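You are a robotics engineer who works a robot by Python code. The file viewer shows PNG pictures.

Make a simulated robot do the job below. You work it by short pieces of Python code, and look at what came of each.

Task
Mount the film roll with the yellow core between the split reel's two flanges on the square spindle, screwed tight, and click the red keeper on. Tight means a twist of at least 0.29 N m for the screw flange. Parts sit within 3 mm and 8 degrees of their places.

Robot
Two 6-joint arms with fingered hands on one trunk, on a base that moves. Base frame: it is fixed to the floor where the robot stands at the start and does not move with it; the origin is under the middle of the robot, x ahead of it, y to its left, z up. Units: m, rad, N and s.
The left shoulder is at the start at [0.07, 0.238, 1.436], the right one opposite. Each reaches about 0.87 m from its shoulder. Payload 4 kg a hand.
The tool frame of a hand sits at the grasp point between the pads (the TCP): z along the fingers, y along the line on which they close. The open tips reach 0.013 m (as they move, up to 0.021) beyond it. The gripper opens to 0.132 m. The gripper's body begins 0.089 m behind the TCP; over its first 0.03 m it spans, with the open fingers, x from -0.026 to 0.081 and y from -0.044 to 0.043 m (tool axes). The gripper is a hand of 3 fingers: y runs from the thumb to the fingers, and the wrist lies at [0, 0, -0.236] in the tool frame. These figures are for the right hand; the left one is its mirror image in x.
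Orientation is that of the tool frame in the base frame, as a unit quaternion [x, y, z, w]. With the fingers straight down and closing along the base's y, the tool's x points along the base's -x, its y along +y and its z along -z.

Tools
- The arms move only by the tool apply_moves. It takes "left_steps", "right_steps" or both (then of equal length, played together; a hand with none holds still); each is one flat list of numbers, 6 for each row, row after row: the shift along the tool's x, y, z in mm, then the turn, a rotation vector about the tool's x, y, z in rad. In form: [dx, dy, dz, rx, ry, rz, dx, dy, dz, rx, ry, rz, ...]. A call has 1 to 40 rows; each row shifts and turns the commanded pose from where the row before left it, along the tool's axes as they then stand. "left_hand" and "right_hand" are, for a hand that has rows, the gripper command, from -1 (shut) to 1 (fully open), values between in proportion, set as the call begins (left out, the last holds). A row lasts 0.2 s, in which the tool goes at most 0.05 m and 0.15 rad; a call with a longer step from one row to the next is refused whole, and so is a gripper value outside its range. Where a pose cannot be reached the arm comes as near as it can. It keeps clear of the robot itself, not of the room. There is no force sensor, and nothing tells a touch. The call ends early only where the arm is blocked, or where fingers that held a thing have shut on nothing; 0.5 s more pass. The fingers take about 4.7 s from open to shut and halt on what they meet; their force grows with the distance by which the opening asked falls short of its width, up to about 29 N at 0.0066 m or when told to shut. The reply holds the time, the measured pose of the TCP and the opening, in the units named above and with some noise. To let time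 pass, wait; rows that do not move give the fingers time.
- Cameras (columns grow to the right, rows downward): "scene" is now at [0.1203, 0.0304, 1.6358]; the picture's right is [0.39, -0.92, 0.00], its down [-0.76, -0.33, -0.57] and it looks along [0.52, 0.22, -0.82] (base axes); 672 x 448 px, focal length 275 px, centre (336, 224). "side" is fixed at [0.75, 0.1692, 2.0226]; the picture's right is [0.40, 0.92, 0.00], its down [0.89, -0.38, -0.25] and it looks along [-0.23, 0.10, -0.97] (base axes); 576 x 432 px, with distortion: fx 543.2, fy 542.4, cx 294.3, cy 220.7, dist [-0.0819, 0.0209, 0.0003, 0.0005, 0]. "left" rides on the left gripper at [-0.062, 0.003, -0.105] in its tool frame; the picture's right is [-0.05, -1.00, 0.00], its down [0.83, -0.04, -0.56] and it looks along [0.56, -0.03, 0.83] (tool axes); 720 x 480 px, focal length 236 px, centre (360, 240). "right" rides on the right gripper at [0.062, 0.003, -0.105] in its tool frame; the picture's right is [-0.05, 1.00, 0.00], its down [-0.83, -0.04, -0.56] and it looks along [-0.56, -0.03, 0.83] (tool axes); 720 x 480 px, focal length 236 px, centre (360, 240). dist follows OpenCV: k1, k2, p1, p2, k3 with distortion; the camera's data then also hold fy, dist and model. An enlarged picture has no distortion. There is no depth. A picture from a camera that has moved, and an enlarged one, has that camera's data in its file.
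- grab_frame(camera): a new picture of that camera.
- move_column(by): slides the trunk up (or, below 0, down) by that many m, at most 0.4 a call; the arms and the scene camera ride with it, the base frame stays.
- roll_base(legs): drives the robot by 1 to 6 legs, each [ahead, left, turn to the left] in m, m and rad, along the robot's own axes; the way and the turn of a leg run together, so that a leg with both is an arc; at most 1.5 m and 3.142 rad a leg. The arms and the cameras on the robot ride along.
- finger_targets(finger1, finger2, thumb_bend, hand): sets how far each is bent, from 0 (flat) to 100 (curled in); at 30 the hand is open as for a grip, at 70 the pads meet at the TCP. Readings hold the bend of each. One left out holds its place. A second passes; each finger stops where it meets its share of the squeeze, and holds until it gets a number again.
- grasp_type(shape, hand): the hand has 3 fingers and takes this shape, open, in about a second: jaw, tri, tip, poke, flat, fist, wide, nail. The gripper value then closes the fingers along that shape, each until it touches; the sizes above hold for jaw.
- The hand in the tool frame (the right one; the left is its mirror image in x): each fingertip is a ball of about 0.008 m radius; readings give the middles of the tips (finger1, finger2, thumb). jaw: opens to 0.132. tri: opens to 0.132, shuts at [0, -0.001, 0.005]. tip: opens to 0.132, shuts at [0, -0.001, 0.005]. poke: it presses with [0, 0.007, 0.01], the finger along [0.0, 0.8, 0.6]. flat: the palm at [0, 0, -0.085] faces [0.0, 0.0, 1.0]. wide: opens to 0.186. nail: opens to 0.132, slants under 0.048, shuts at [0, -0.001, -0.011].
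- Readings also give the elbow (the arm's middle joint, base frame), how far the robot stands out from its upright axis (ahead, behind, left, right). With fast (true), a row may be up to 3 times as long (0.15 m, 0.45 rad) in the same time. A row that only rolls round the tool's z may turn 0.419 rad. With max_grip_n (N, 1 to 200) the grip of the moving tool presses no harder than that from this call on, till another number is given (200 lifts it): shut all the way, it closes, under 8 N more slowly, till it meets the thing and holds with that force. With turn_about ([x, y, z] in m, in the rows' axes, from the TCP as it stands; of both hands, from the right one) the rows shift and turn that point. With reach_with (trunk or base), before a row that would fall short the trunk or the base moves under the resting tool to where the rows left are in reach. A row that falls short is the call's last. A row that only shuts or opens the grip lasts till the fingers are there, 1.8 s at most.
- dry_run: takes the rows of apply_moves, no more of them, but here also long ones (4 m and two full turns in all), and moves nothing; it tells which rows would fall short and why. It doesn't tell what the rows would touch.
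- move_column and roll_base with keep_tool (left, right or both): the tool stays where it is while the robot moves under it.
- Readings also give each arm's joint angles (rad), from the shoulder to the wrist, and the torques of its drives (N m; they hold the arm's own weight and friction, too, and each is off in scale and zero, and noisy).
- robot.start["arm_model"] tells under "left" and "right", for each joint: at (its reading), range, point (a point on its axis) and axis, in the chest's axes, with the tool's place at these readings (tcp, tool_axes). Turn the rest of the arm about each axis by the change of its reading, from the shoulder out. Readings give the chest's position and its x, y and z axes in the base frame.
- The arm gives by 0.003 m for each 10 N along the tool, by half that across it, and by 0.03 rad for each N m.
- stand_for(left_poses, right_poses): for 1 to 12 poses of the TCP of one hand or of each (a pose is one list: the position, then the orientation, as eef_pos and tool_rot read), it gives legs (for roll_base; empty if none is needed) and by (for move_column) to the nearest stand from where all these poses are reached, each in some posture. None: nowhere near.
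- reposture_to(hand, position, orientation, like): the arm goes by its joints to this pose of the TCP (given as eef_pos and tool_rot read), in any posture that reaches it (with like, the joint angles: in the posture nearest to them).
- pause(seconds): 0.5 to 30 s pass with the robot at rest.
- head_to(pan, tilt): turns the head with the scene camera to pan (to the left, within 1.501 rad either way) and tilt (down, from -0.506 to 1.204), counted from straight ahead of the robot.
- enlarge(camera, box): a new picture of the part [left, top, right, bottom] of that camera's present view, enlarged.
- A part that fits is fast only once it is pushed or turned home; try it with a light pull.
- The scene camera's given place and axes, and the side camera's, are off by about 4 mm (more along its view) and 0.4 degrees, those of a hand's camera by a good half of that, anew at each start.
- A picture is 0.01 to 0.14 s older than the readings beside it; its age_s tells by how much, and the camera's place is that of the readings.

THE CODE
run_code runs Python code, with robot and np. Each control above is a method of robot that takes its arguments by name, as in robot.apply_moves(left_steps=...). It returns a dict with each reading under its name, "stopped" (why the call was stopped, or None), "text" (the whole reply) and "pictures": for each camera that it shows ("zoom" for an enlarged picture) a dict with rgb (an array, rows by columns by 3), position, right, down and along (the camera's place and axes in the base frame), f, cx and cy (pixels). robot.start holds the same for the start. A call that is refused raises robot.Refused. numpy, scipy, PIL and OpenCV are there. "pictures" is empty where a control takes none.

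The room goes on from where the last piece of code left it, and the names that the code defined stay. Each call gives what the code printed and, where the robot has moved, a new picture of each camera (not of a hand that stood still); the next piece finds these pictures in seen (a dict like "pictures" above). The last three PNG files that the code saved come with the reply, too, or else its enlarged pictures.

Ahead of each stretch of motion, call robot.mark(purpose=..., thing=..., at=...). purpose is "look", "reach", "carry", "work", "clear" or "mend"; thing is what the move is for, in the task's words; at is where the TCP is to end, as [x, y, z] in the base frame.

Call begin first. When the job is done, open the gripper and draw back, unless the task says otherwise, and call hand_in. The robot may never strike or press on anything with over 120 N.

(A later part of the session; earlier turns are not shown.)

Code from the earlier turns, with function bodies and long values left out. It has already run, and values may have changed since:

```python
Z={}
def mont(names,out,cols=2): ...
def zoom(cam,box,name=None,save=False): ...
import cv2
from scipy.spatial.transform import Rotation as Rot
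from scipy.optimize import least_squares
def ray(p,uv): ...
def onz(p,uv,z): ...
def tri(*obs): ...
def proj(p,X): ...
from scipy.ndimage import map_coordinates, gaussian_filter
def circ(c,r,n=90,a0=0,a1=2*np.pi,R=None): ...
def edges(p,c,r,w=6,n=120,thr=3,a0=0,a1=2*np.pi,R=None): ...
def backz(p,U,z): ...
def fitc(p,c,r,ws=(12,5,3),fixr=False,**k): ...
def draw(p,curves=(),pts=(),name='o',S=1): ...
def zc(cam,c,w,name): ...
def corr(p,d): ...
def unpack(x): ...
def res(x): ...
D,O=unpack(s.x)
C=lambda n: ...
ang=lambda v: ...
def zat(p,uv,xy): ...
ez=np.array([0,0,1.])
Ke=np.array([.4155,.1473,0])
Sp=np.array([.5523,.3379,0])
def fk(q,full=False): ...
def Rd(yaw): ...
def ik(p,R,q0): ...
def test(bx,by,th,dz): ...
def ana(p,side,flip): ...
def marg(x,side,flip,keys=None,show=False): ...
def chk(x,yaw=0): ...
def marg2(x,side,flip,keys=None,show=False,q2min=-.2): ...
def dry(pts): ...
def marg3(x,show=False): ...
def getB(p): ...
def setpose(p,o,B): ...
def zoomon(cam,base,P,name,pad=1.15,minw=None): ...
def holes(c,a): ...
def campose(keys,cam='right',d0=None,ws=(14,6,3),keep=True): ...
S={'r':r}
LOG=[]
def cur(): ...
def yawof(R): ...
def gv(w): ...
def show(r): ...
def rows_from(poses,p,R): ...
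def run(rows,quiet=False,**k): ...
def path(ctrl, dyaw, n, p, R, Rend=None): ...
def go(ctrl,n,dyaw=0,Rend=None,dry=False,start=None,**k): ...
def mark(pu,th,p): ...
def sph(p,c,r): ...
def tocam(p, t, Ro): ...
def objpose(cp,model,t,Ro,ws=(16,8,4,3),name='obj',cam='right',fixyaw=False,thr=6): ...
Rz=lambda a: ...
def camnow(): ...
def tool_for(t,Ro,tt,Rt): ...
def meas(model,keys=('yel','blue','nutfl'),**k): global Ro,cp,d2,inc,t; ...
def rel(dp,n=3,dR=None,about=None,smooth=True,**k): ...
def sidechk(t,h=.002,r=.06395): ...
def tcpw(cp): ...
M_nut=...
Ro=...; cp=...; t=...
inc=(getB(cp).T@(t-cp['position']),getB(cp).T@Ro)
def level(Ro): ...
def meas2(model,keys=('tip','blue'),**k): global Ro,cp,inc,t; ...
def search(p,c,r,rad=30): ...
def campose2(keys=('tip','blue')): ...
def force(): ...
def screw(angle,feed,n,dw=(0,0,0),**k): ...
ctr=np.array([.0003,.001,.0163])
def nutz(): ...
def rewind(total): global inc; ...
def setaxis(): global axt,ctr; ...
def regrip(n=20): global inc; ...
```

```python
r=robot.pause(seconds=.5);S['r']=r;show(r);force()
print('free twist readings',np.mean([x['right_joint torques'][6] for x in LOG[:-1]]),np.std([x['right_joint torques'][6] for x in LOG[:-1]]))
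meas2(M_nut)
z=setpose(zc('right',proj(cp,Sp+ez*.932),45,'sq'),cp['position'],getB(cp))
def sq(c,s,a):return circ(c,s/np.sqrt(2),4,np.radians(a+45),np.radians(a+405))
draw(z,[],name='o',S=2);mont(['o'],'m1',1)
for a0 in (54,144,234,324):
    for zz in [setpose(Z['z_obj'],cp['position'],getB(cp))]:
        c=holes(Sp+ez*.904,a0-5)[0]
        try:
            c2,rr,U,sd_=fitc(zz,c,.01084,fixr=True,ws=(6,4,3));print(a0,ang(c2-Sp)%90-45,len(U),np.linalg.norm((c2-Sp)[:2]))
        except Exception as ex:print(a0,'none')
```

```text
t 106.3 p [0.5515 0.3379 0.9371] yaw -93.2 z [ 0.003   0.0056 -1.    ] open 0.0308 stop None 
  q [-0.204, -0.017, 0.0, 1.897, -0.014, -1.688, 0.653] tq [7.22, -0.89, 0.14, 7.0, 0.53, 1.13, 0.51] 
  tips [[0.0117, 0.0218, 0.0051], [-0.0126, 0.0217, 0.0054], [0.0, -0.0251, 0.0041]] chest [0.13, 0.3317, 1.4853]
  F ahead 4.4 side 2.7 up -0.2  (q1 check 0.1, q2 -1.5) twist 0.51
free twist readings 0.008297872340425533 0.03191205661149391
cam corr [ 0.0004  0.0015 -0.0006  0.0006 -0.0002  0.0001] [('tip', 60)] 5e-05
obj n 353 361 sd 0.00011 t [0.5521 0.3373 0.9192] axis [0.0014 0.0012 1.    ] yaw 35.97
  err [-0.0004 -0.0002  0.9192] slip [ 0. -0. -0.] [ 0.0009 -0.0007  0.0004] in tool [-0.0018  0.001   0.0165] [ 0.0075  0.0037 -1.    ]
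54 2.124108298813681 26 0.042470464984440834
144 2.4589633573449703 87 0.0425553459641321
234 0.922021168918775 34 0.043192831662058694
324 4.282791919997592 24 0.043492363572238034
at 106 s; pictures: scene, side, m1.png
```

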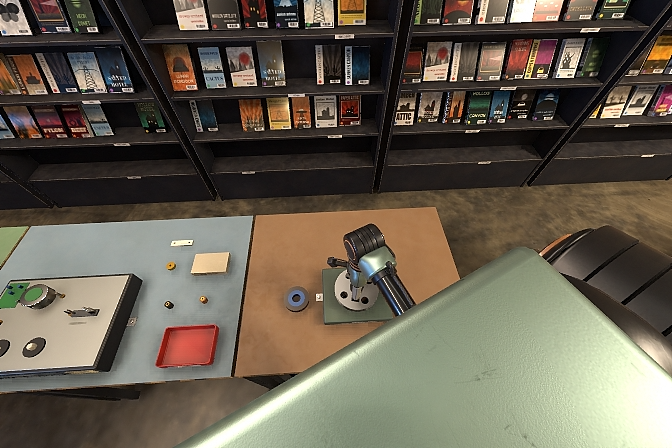

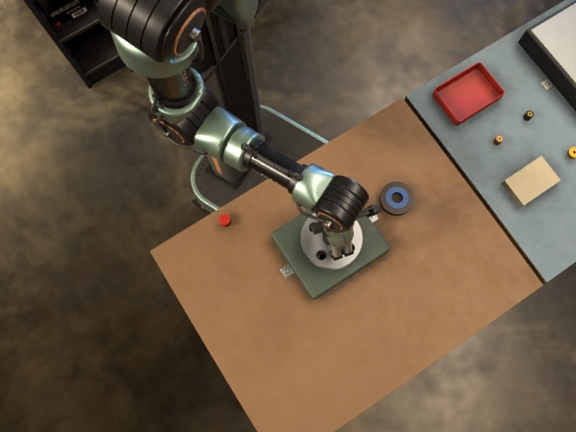

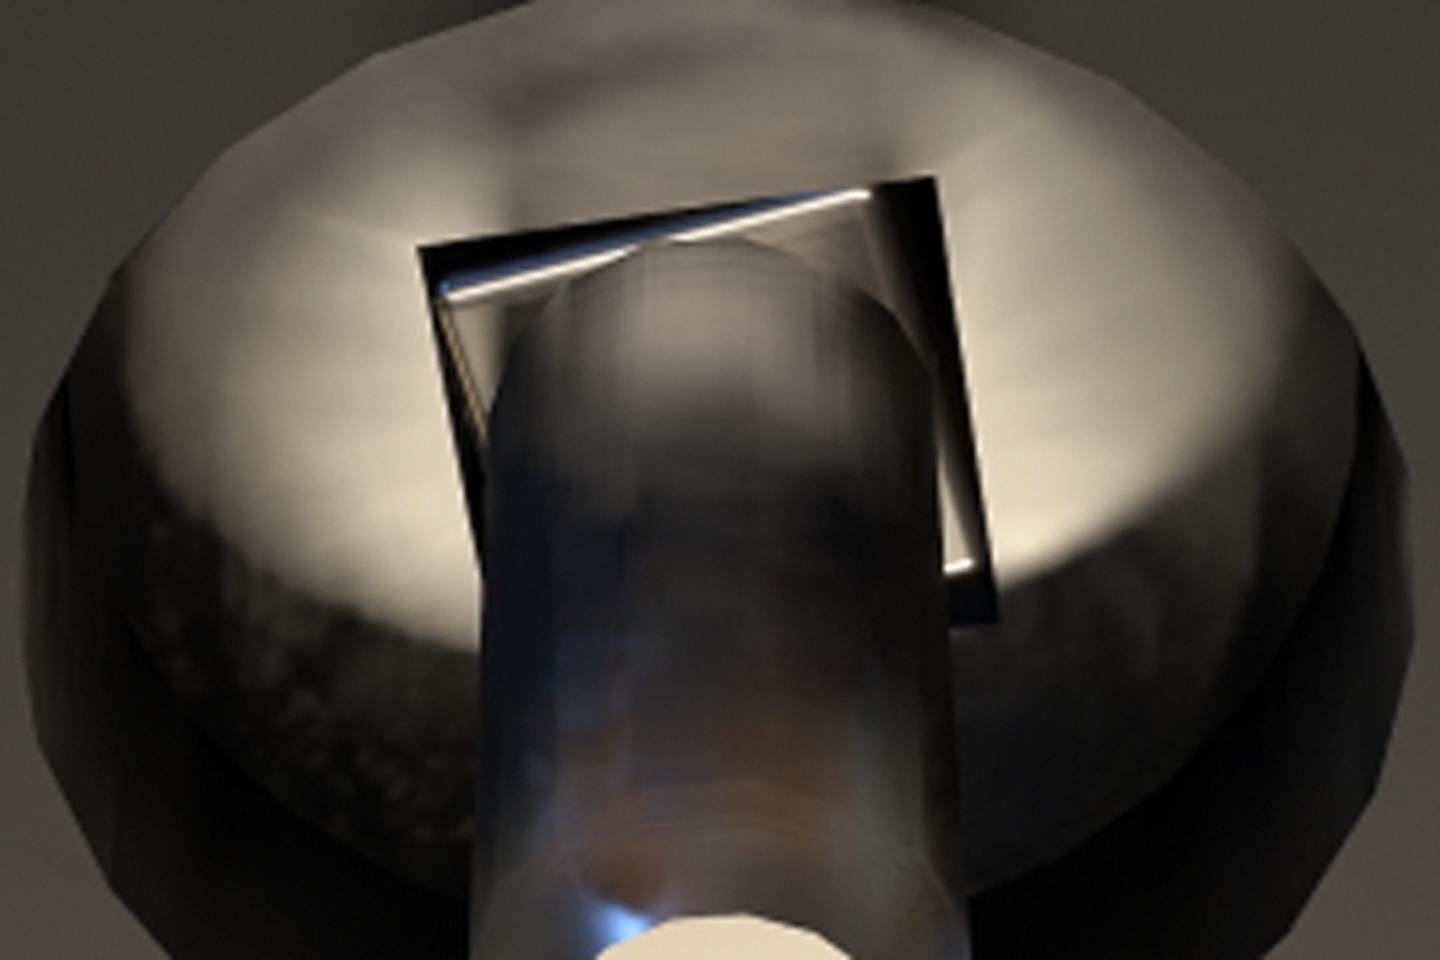

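```python
nut_minus_low=35.95-2.4
screw(-.12,0,2);force();meas2(M_nut);print('low angle if rigid',ang(Ro[:,0])-nut_minus_low)
z=setpose(zc('right',proj(cp,Sp+ez*.932),45,'sq'),cp['position'],getB(cp));mont(['sq','o_obj'],'m1')
```

```text
t 107.0 p [0.5516 0.3377 0.9371] yaw -87.2 z [-0.0001  0.0057 -1.    ] open 0.0305 stop None 
  q [-0.206, -0.017, 0.0, 1.897, -0.012, -1.689, 0.545] tq [5.97, -0.79, 0.16, 6.93, 0.43, 0.61, -0.04] 
  tips [[0.0117, 0.0218, 0.0051], [-0.0126, 0.0217, 0.0054], [-0.0007, -0.0245, 0.0037]] chest [0.1302, 0.3325, 1.4854]
  F ahead 2.3 side 2.3 up 1.1  (q1 check -0.4, q2 -1.4) twist -0.04
cam corr [ 0.0004  0.001  -0.0003  0.0004 -0.0001  0.0001] [('tip', 60)] 3e-05
obj n 350 358 sd 0.0001 t [0.5523 0.3374 0.9194] axis [0.0014 0.004  1.    ] yaw 38.54
  err [-0.0002 -0.0001  0.9194] slip [-0.      0.0002  0.    ] [-0.0002  0.001  -0.0637] in tool [-0.0016  0.0009  0.0165] [ 0.0083  0.0044 -1.    ]
low angle if rigid 4.991461094863276
at 107 s; pictures: scene, right, side, m1.png
```

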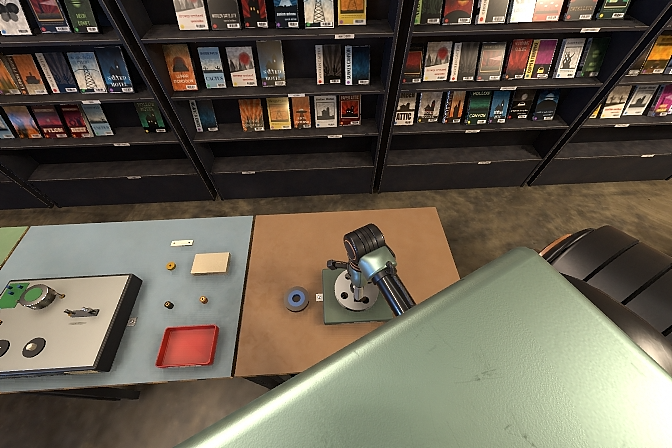

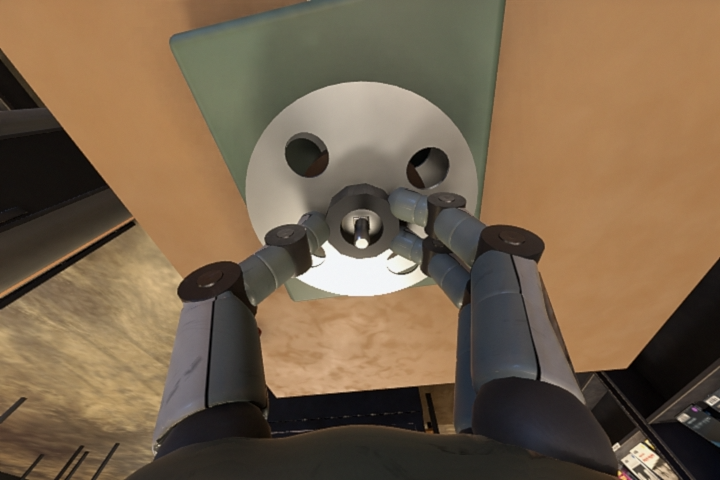

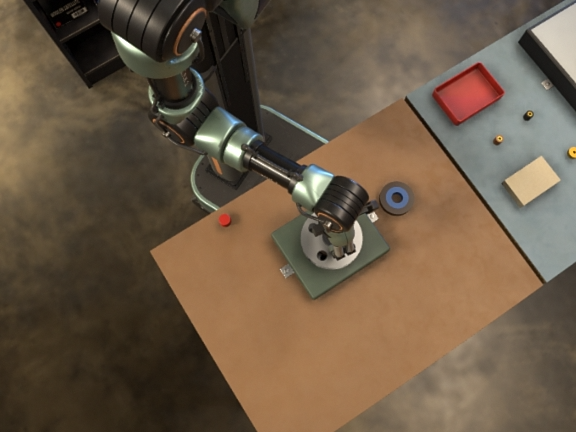

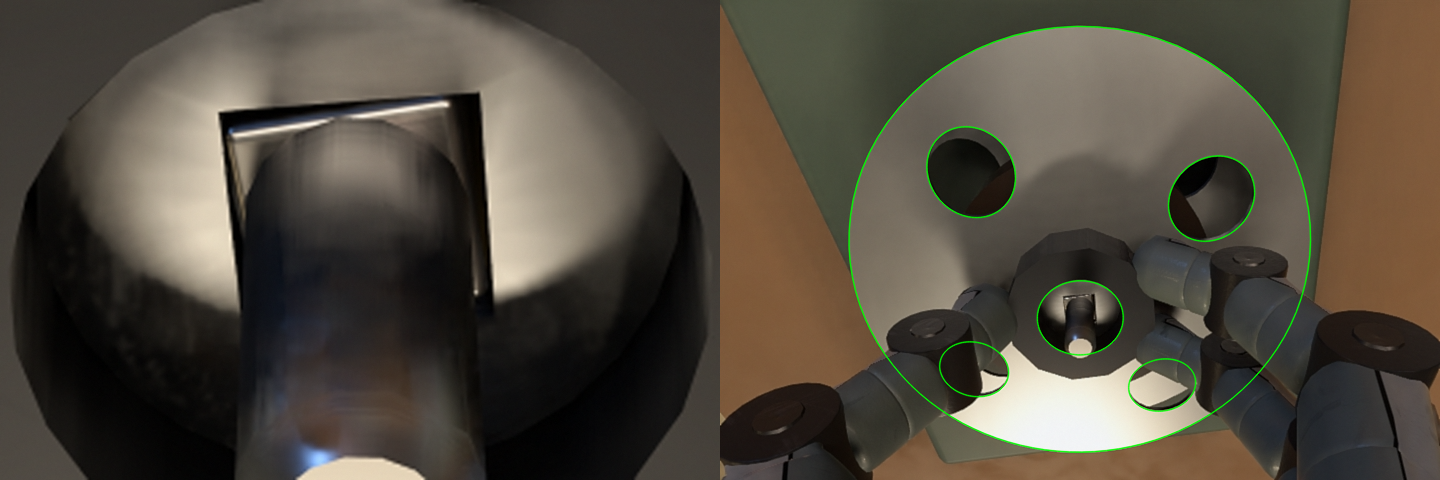

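```python
P=backz(z,np.array([(219,113),(480,93),(493,315)]),.93);print('hole angle',ang(P[1]-P[0])%90,ang(P[2]-P[1])%90)
nut_t,nut_R=np.array([.5521,.3379,.9201]),Rz(38.5)
Rg=Rd(-40);pg=Ke+ez*.876-Rg[:,1]*.002
p,R=cur()
poses=path([p+ez*.08,np.r_[p[:2]*.6+pg[:2]*.4,.99],pg+ez*.085,pg+ez*.026],-40-yawof(R),15,p,R,Rg)
print(np.array([a for a,b in poses]))
rows=rows_from(poses,p,R)
txt=robot.dry_run(right_steps=rows+[0,0,26,0,0,0])['text'];print(txt)
if txt.startswith('every'):
    mark('clear','screw flange',p+ez*.04)
    run([0]*18,right_hand=gv(.054),quiet=True);print(S['r']['right_opening'])
    mark('reach','red keeper',pg)
    run(rows,right_hand=gv(.048))
    cp=camnow();z=setpose(zoomon('right',cp,circ(Ke+ez*.87,.02),'k'),cp['position'],getB(cp))
    draw(z,[circ(Ke+ez*.861,.0125),circ(Ke+ez*.877,.0125)],name='o');mont(['k','o'],'m1')
```

```text
hole angle 4.594557363000519 3.9412560458910093
[[0.5515 0.3376 0.9411]
 [0.5508 0.3366 0.9512]
 [0.5482 0.3329 0.9639]
 [0.5421 0.3245 0.9756]
 [0.5317 0.3099 0.9836]
 [0.5168 0.2891 0.9864]
 [0.4982 0.2631 0.9838]
 [0.4777 0.2345 0.9765]
 [0.4576 0.2064 0.9656]
 [0.4402 0.182  0.9524]
 [0.4271 0.1638 0.9383]
 [0.4191 0.1526 0.9247]
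 [0.4153 0.1473 0.9131]
 [0.4143 0.1459 0.905 ]
 [0.4142 0.1458 0.902 ]]
every row is in reach
right fingertips at the last pose, as now bent (base frame): [[0.42, 0.172, 0.869], [0.438, 0.157, 0.869], [0.4, 0.129, 0.87]]
0.0533
t 111.8 p [0.4152 0.1476 0.8995] yaw -39.9 z [ 0.0039  0.005  -1.    ] open 0.0476 stop None 
  q [-0.92, 0.435, 0.0, 2.122, 0.283, -1.166, -0.033] tq [-3.75, 3.27, 0.26, 4.85, -0.14, 0.0, 0.0] 
  tips [[0.0124, 0.032, 0.0048], [-0.0122, 0.032, 0.0059], [0.0001, -0.033, 0.0036]] chest [0.1296, 0.3314, 1.4853]
at 112 s; pictures: scene, right, side, m1.png
```

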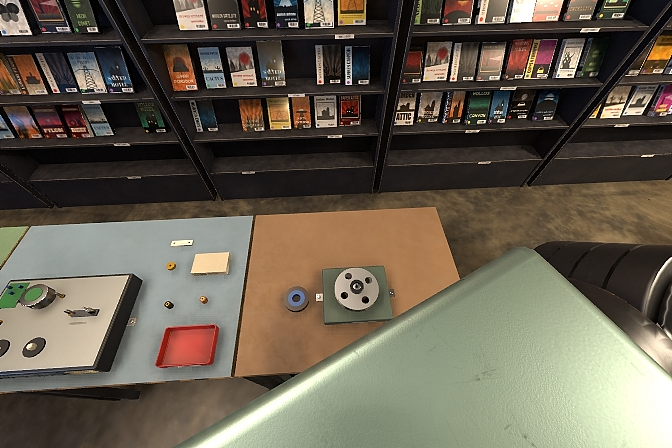

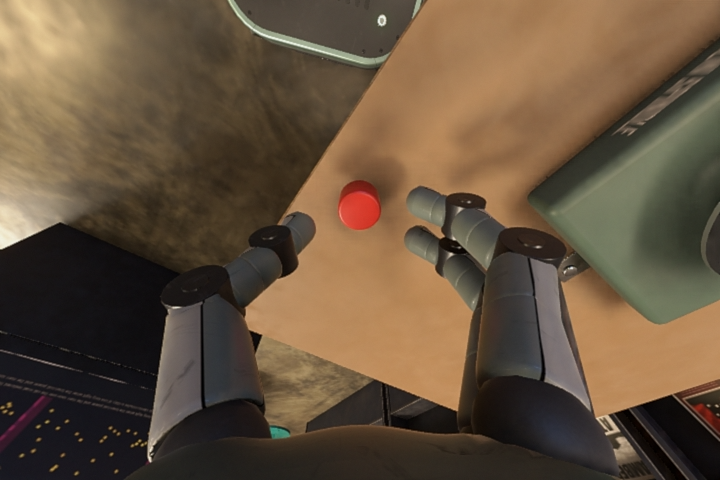

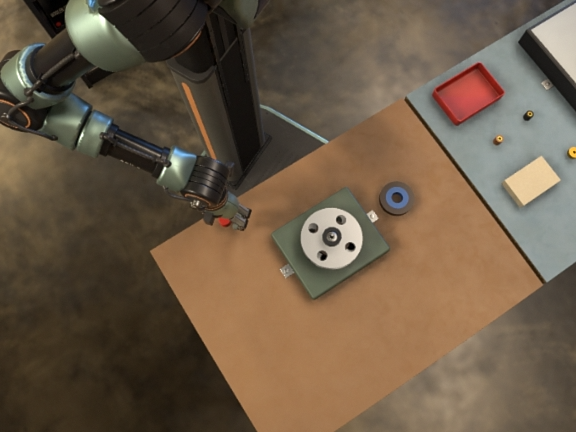

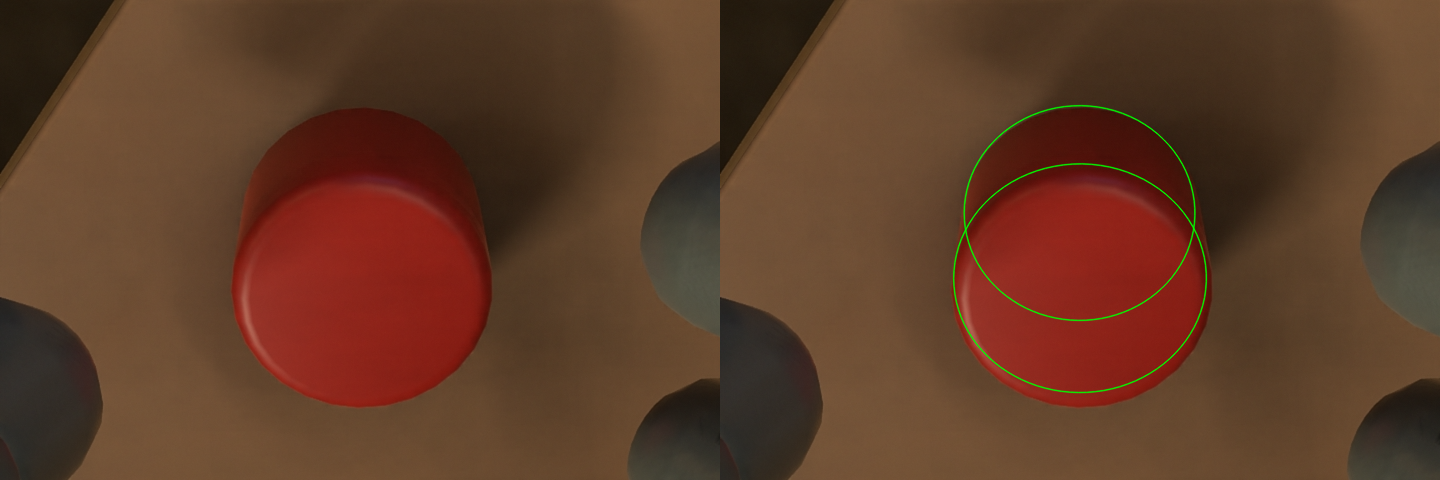

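```python
from scipy.spatial import ConvexHull
def redpts(p,thr=.5):
    im=gaussian_filter(p['rgb'].astype(float),(1,1,0));q=(im[...,0]-im[...,1])/(im[...,0]+im[...,1]+8)
    m=(q>thr*.72).astype(np.uint8);cs,_=cv2.findContours(m,cv2.RETR_EXTERNAL,cv2.CHAIN_APPROX_NONE)
    c=max(cs,key=cv2.contourArea)[::4,0].astype(float)+.5;ce=c.mean(0);out=[];s=np.arange(-4,4.01,.25)
    for u in c:
        n=(u-ce)/np.linalg.norm(u-ce);Q=u+s[:,None]*n
        v=np.stack([map_coordinates(im[...,k],[Q[:,1]-.5,Q[:,0]-.5],order=1) for k in range(3)],1);g=np.linalg.norm((v[4:]-v[:-4])*[.6,1,.6],axis=1);i=g.argmax()
        if 0<i<len(g)-1:out.append(Q[i+2])
    return np.array(out)
def kcloud(r,h,b=.0012):return np.concatenate([circ(ez*zz,rr,48) for rr,zz in [(r,0),(r,h-b),(r-.3*b,h-.3*b),(r-b,h)]])
def sil(p,X,U):
    E=ConvexHull(proj(p,X)).equations;return (U@E[:,:2].T+E[:,2]).max(1)*((X.mean(0)-p['position'])@p['along'])/p['f']
KV=[(C(n),redpts(dict(rgb=Z[n]['rgb']*(np.arange(Z[n]['rgb'].shape[0])>140)[:,None,None].astype(np.uint8)))) for n in ('s_keep','d_keep','l_keep')]
Uk=redpts(z)
def f(x):return np.concatenate([sil(p,kcloud(x[2],x[3])+[x[0],x[1],.86],U) for p,U in KV]+[sil(z,kcloud(x[2],x[3])+x[4:7],Uk)])
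s=least_squares(f,[.4155,.1473,.0128,.018,.4155,.1473,.86],loss='cauchy',f_scale=.0002,x_scale=1e-3,diff_step=1e-5);print(s.x*1000,s.fun.std(),[len(U) for p,U in KV])
rk,hk=s.x[2:4];tk=s.x[4:7];pw,Rw=tcpw(cp);print(Rw.T@(tk-pw))
draw(z,[circ(tk,rk),circ(tk+ez*(hk-.0012),rk)],[Uk],'o');draw(KV[2][0],[circ([*s.x[:2],.86],rk),circ([*s.x[:2],.86+hk-.0012],rk)],[KV[2][1]],'o2');mont(['o','o2'],'m1')
zc('scene',(357,288),80,'a');zc('side',(332,237),84,'b');zc('left',(690,172),80,'c');mont(['a','b','c'],'m2')
```

```text
[415.3495 147.1693  12.9153  18.7943 416.3884 146.7398 859.7884] 0.00017646378841026244 [76, 60, 163]
[-0.0016 -0.0004  0.0391]
at 112 s; pictures: m1.png, m2.png
```

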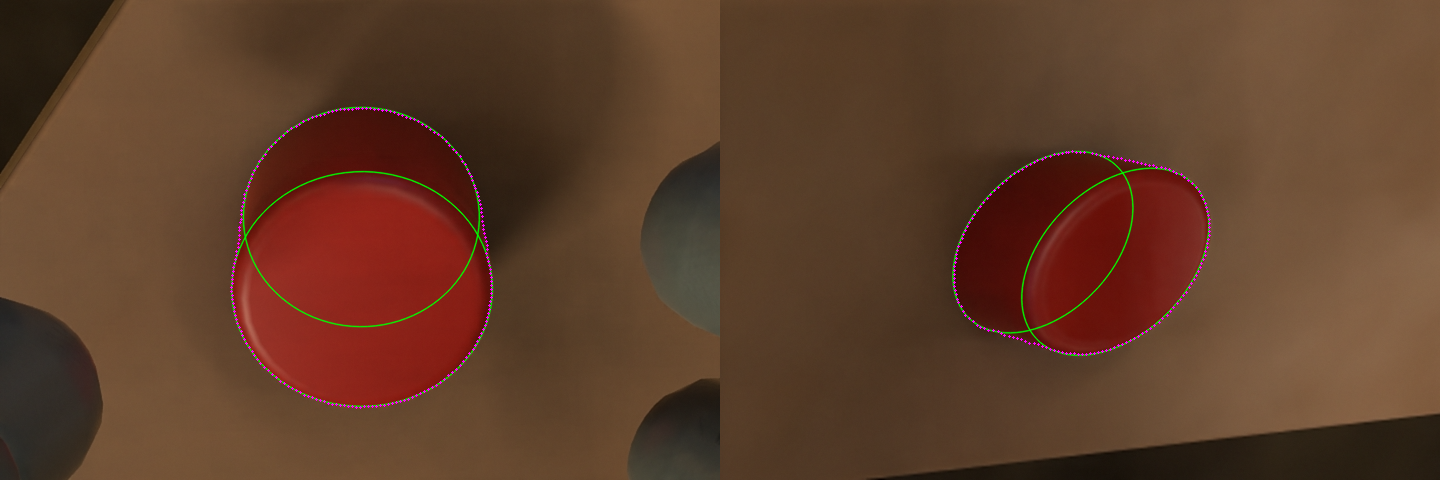

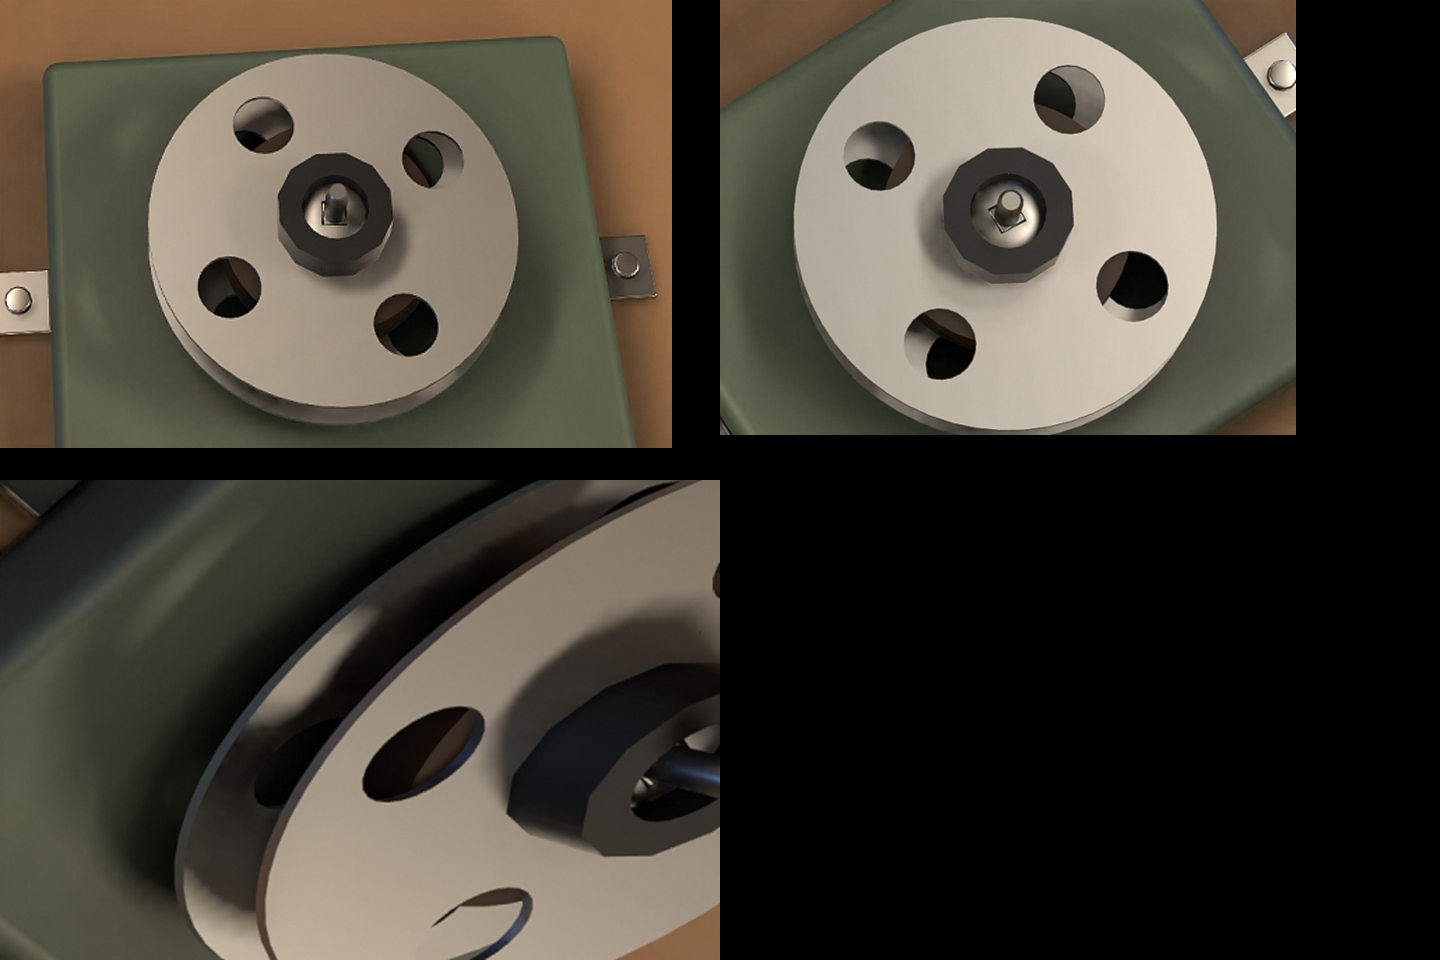

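```python
zs_=corr(Z['b'],D['d']);c=fitc(zs_,nut_t+ez*.002,.06395,fixr=True,ws=(8,4,3))[0];print(c)
hh=[fitc(zs_,h,.01087,fixr=True,ws=(6,4,3))[0] for h in holes(c,38.5)];print([ang(h-c)%90 for h in hh]);print('tip',fitc(zs_,Sp+ez*.9492,.00275,fixr=True,ws=(3,2))[0])
v=Rw.T@(tk-pw)-[.0003,.0018,.0158];dp=Rw@(v*[.75,.75,1]);print(dp)
p,R=cur();dR=Rot.from_rotvec(np.cross(-R[:,2],ez)*.7).as_matrix()
rel(dp,5,dR=dR,right_hand=gv(.039))
run([0]*6,right_hand=-1,max_grip_n=22)
def kpose(cp,tk,Rk=np.eye(3),tiltw=.02):
    z=setpose(zoomon('right',cp,circ(tk+ez*.01,.02),'k'),cp['position'],getB(cp));U=redpts(z);X=kcloud(rk,hk);x=np.zeros(5)
    def f(x):return np.r_[sil(z,X@(Rot.from_rotvec([x[3],x[4],0]).as_matrix()@Rk).T+tk+x[:3],U),x[3:]*tiltw]
    for fs in (.001,.0003,.0001):
        s=least_squares(f,x,loss='cauchy',f_scale=fs,x_scale=1e-3);x=s.x
    tk=tk+x[:3];Rk=Rot.from_rotvec([x[3],x[4],0]).as_matrix()@Rk;pw,Rw=tcpw(cp)
    print('keeper',tk,Rk[:,2],'in tool',Rw.T@(tk-pw),(abs(s.fun)<.0002).sum(),len(U))
    draw(z,[circ(tk,rk,R=Rk),circ(tk+Rk[:,2]*(hk-.0012),rk,R=Rk)],[],'o_k');return tk,Rk
cp=camnow();tk,Rk=kpose(cp,tk);Z['k0']=Z['k'];ink=(getB(cp).T@(tk-cp['position']),getB(cp).T@Rk)
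mont(['k','o_k'],'m1')
```

```text
[0.5523 0.3379 0.9221]
[np.float64(38.53879389894539), np.float64(38.57004415511483), np.float64(38.73839495874819), np.float64(38.60996727637153)]
tip [0.5524 0.3378 0.9492]
[ 0.0001 -0.0021 -0.0233]
t 113.2 p [0.4155 0.1458 0.8765] yaw -40.0 z [ 0.0027  0.0075 -1.    ] open 0.0392 stop None 
  q [-0.887, 0.387, 0.0, 2.039, 0.271, -1.122, -0.084] tq [-3.68, 3.17, 0.21, 4.53, -0.2, 0.09, -0.05] 
  tips [[0.0117, 0.0269, 0.0051], [-0.0118, 0.0265, 0.005], [0.001, -0.0276, 0.0041]] chest [0.1297, 0.3314, 1.4853]
t 114.9 p [0.4155 0.1457 0.8765] yaw -40.0 z [ 0.0027  0.0075 -1.    ] open 0.0188 stop None 
  q [-0.887, 0.387, 0.0, 2.039, 0.269, -1.122, -0.084] tq [-3.92, 3.06, 0.16, 4.78, -0.09, 0.04, 0.0] 
  tips [[0.0122, 0.0169, 0.0046], [-0.0119, 0.0175, 0.0051], [0.0002, -0.016, 0.0033]] chest [0.1296, 0.3314, 1.4853]
keeper [0.4163 0.1462 0.8616] [ 0.0623 -0.0208  0.9978] in tool [-0.0008  0.0028  0.016 ] 158 204
at 115 s; pictures: scene, right, side, m1.png
```

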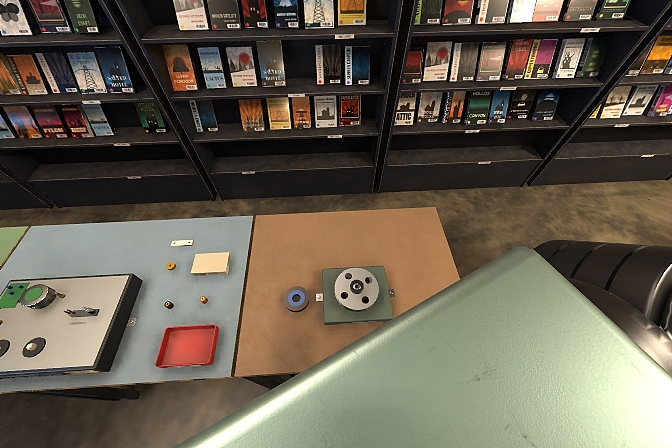

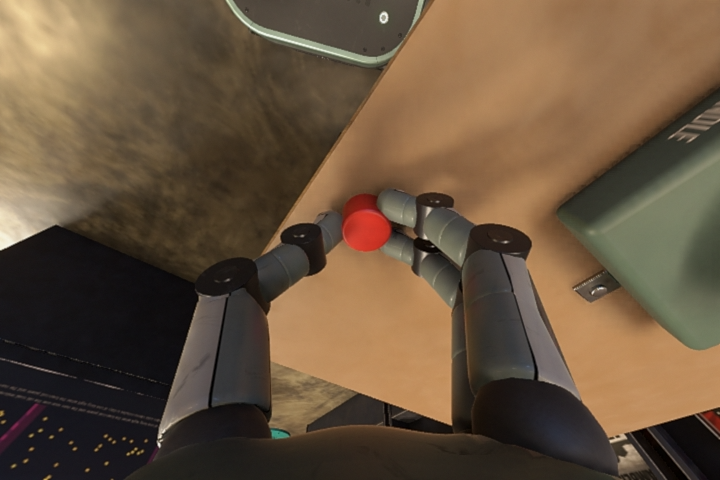

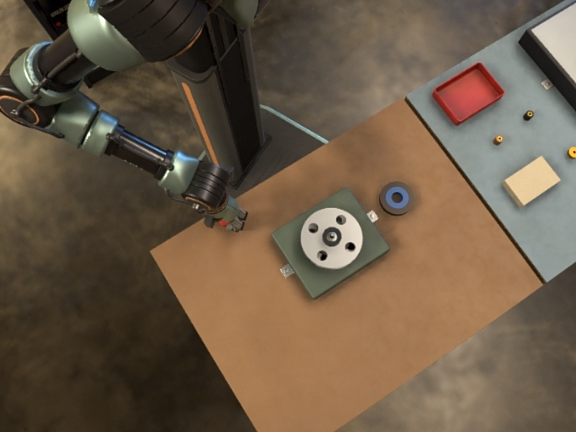

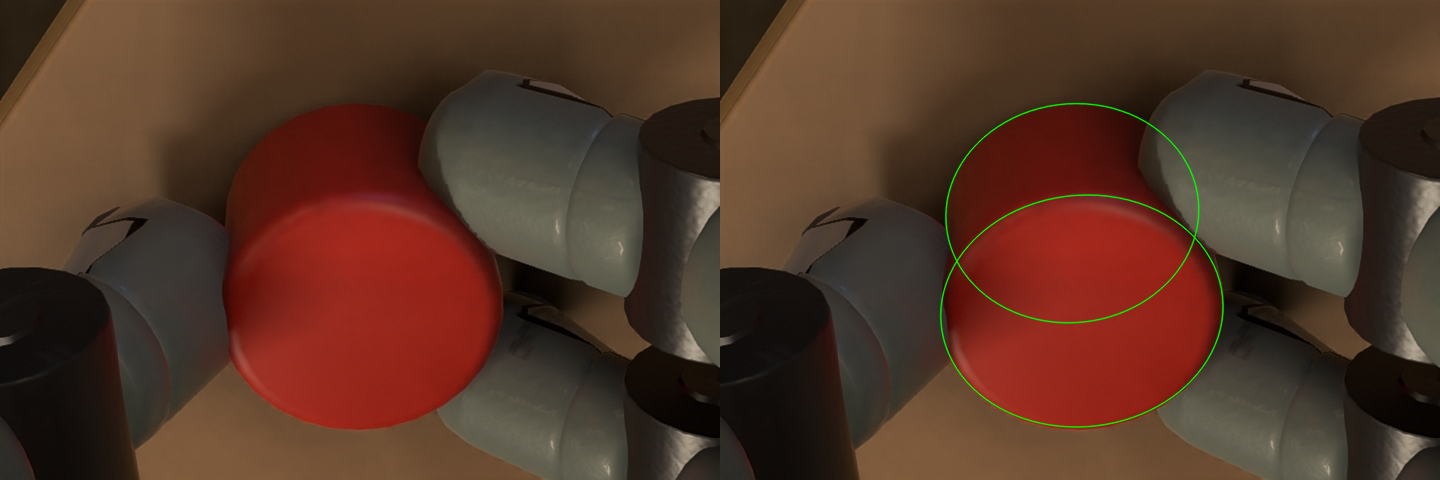

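```python
def kcloud(r,h,b=.0012,b0=0.0):
    pr=[(r-b0+b0*np.sin(a),b0-b0*np.cos(a)) for a in np.linspace(0,np.pi/2,5)]+[(r-b+b*np.cos(a),h-b+b*np.sin(a)) for a in np.linspace(0,np.pi/2,5)]
    return np.concatenate([circ(ez*zz,rr,64) for rr,zz in pr])
def f(x):return np.concatenate([sil(p,kcloud(x[2],x[3],x[7],x[8])+[x[0],x[1],.86],U)*.5 for p,U in KV]+[sil(z,kcloud(x[2],x[3],x[7],x[8])+x[4:7],Uk),[(x[7]-.0012)*.5,(x[8]-.0005)*.5]])
s=least_squares(f,[.4155,.1473,.0128,.018,.4164,.1467,.86,.0012,.0005],loss='cauchy',f_scale=.0001,x_scale=1e-3);print(s.x*1000,np.median(abs(s.fun)))
KX=kcloud(*s.x[[2,3,7,8]]);rk,hk=s.x[2:4];t0=s.x[4:7]
def kfit(z,U,tk,Rk=np.eye(3),tiltw=.005):
    x=np.zeros(5)
    def f(x):return np.r_[sil(z,KX@(Rot.from_rotvec([x[3],x[4],0]).as_matrix()@Rk).T+tk+x[:3],U),x[3:]*tiltw]
    for fs in (.0005,.0002,.0001,.00006):
        s=least_squares(f,x,loss='cauchy',f_scale=fs,x_scale=[1e-3]*3+[.05]*2);x=s.x
    tk=tk+x[:3];Rk=Rot.from_rotvec([x[3],x[4],0]).as_matrix()@Rk;pw,Rw=tcpw(z)
    print('keeper',tk,Rk[:,2],'in tool',Rw.T@(tk-pw),Rw.T@Rk[:,2],(abs(s.fun)<.00015).sum(),len(U))
    X=KX@Rk.T+tk;draw(z,[X[ConvexHull(proj(z,X)).vertices]],[U],'o_k');return tk,Rk
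kfit(z,Uk,t0);Z['o1']=Z['o_k']
z1=setpose(Z['k0'],cp['position'],getB(cp));U1=redpts(z1)
kfit(z1,U1,tk,tiltw=1);Z['o2']=Z['o_k']
tk,Rk=kfit(z1,U1,tk);mont(['o1','o2','o_k'],'m1')
```

```text
[415.3494 147.1875  12.9561  19.2553 416.3958 146.7357 859.7231   2.0293   0.3036] 2.4418336330578573e-05
keeper [0.4164 0.1467 0.8597] [-0.0005 -0.0011  1.    ] in tool [-0.0016 -0.0004  0.0392] [-0.0005  0.0061 -1.    ] 204 204
keeper [0.4163 0.1464 0.8626] [0. 0. 1.] in tool [-0.0007  0.003   0.015 ] [ 0.0014  0.0074 -1.    ] 149 204
keeper [0.4162 0.1463 0.8617] [ 0.0636 -0.0265  0.9976] in tool [-0.0007  0.0028  0.0159] [-0.0643  0.0281 -0.9975] 153 204
at 115 s; pictures: m1.png
```

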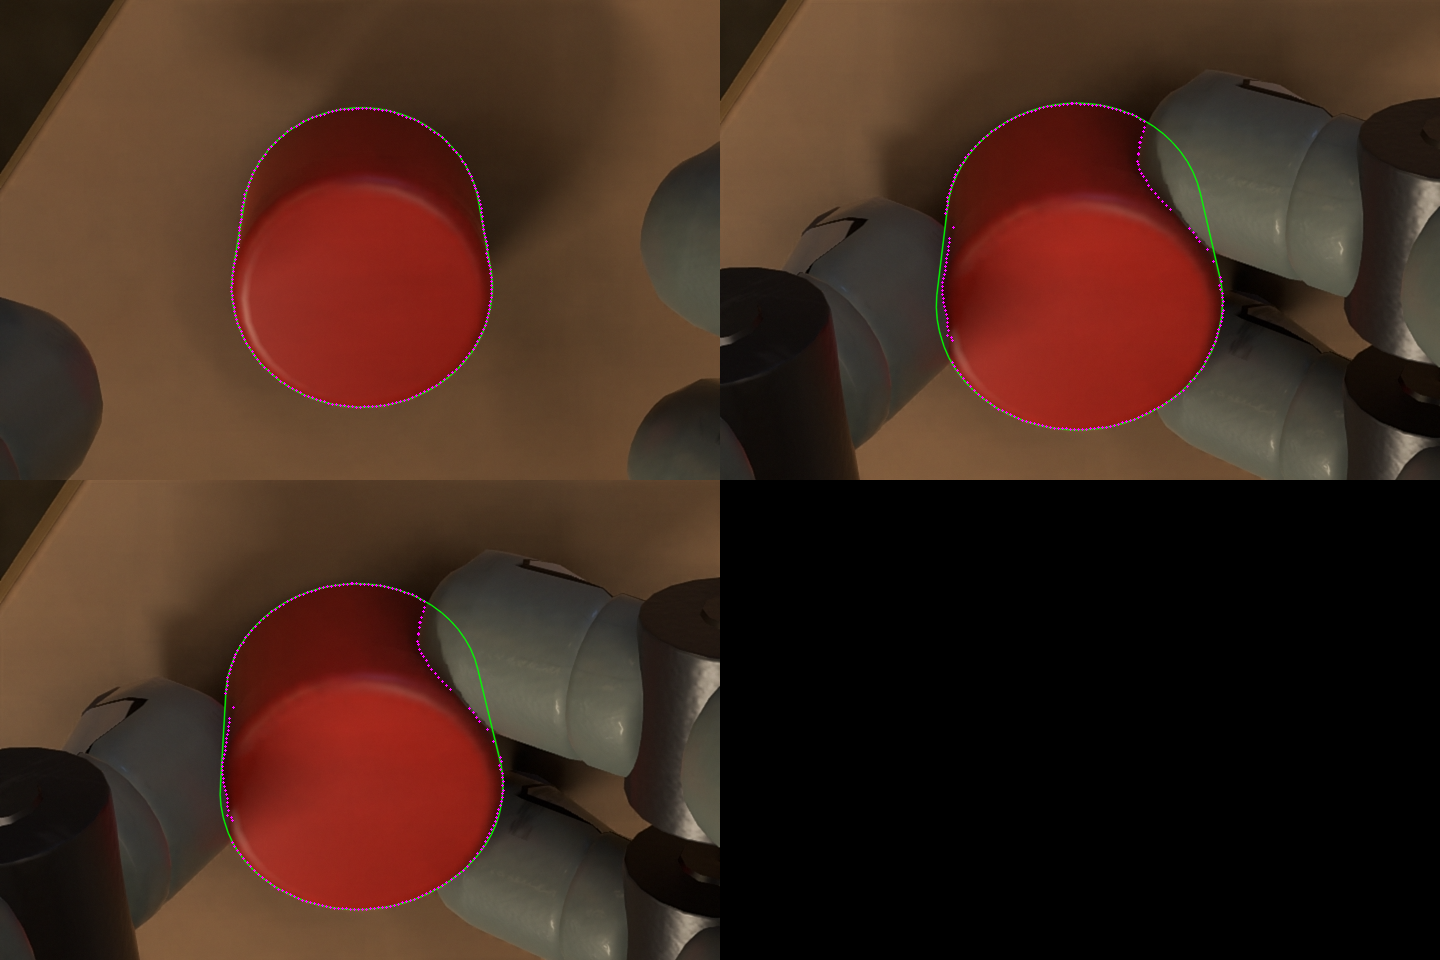

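```python
tk,Rk=kfit(z1,U1,tk,tiltw=1)
def kmask(z,U):
    # drop outline points next to the thumb and the near finger (fixed places in the hand camera)
    n=np.stack([(U[:,0]-z['cx'])/z['f']*z1['f']+z1['cx'],(U[:,1]-z['cy'])/z['f']*z1['f']+z1['cy']],1)
    bad=((n[:,0]<260)&(n[:,1]>212)&(n[:,1]<365))|((n[:,0]>412)&(n[:,1]>112)&(n[:,1]<280))
    return U[~bad]
kfit(z1,kmask(z1,U1),tk)
ink=(getB(cp).T@(tk-cp['position']),getB(cp).T@Rk)
pw,Rw=tcpw(cp);p,R=cur();Sa=np.array([.55225,.33785,0])
pt=Sa+ez*.957+(pw-tk)
ctrl=[np.r_[p[:2],.975],np.r_[pt[:2]*.8+p[:2]*.2,1.03],pt+ez*.025,pt]
rows=rows_from(path(ctrl,0,14,p,R),p,R);txt=robot.dry_run(right_steps=rows)['text'];print(txt)
nut_t=np.array([.5522,.3379,.9201]);nut_R=Rz(38.6)
def measK():
    global cp,tk,Rk,ink
    c=camnow();tn,Rn=objpose(c,M_nut[:5],nut_t,nut_R,name='nut',ws=(20,10,5,3))
    dR=nut_R@Rn.T;dR=Rot.from_rotvec(Rot.from_matrix(dR).as_rotvec()*[.5,.5,.5]).as_matrix()
    cp=setpose(c,nut_t+dR@(c['position']-tn),dR@getB(c))
    t0=cp['position']+getB(cp)@ink[0];R0_=getB(cp)@ink[1]
    z=setpose(zoomon('right',cp,circ(t0+ez*.01,.022),'k'),cp['position'],getB(cp))
    tk,Rk=kfit(z,kmask(z,redpts(z)),t0,R0_,tiltw=.01)
    print('  err',tk-Sa,'slip',tk-t0);ink=(getB(cp).T@(tk-cp['position']),getB(cp).T@Rk)
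if txt.startswith('every'):
    mark('carry','red keeper',pt-ez*.021)
    run(rows);measK()
    zc('scene',(357,283),60,'a');zc('side',(332,235),60,'b');zc('left',(690,172),80,'c');mont(['o_nut','o_k'],'m1');mont(['a','b','c'],'m2')
```

```text
keeper [0.4163 0.1464 0.8626] [0. 0. 1.] in tool [-0.0007  0.003   0.015 ] [ 0.0014  0.0074 -1.    ] 149 204
keeper [0.4162 0.1463 0.8625] [0.0075 0.0126 0.9999] in tool [-0.0007  0.0028  0.0151] [ 0.0037  0.0219 -0.9998] 142 142
every row is in reach
right fingertips at the last pose, as now bent (base frame): [[0.55, 0.357, 0.966], [0.569, 0.342, 0.966], [0.539, 0.324, 0.967]]
t 118.0 p [0.5503 0.3365 0.9716] yaw -40.0 z [ 0.0007  0.0019 -1.    ] open 0.0181 stop None 
  q [-0.204, -0.019, 0.0, 2.004, -0.017, -1.798, -0.281] tq [5.14, 0.16, 0.19, 5.88, -0.15, 0.1, -0.03] 
  tips [[0.0122, 0.0169, 0.0046], [-0.0119, 0.0175, 0.0051], [0.0002, -0.016, 0.0033]] chest [0.1302, 0.3327, 1.4854]
nut n 275 284 sd 9e-05 t [0.5536 0.3382 0.9203] axis [ 0.0005 -0.0009  1.    ] yaw 38.57
keeper [0.5505 0.3393 0.955 ] [0.007  0.0295 0.9995] in tool [-0.001   0.0027  0.0154] [ 0.0167  0.0285 -0.9995] 116 124
  err [-0.0017  0.0014  0.955 ] slip [ 0.     -0.0004 -0.0003]
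at 118 s; pictures: scene, right, side, m1.png, m2.png
```

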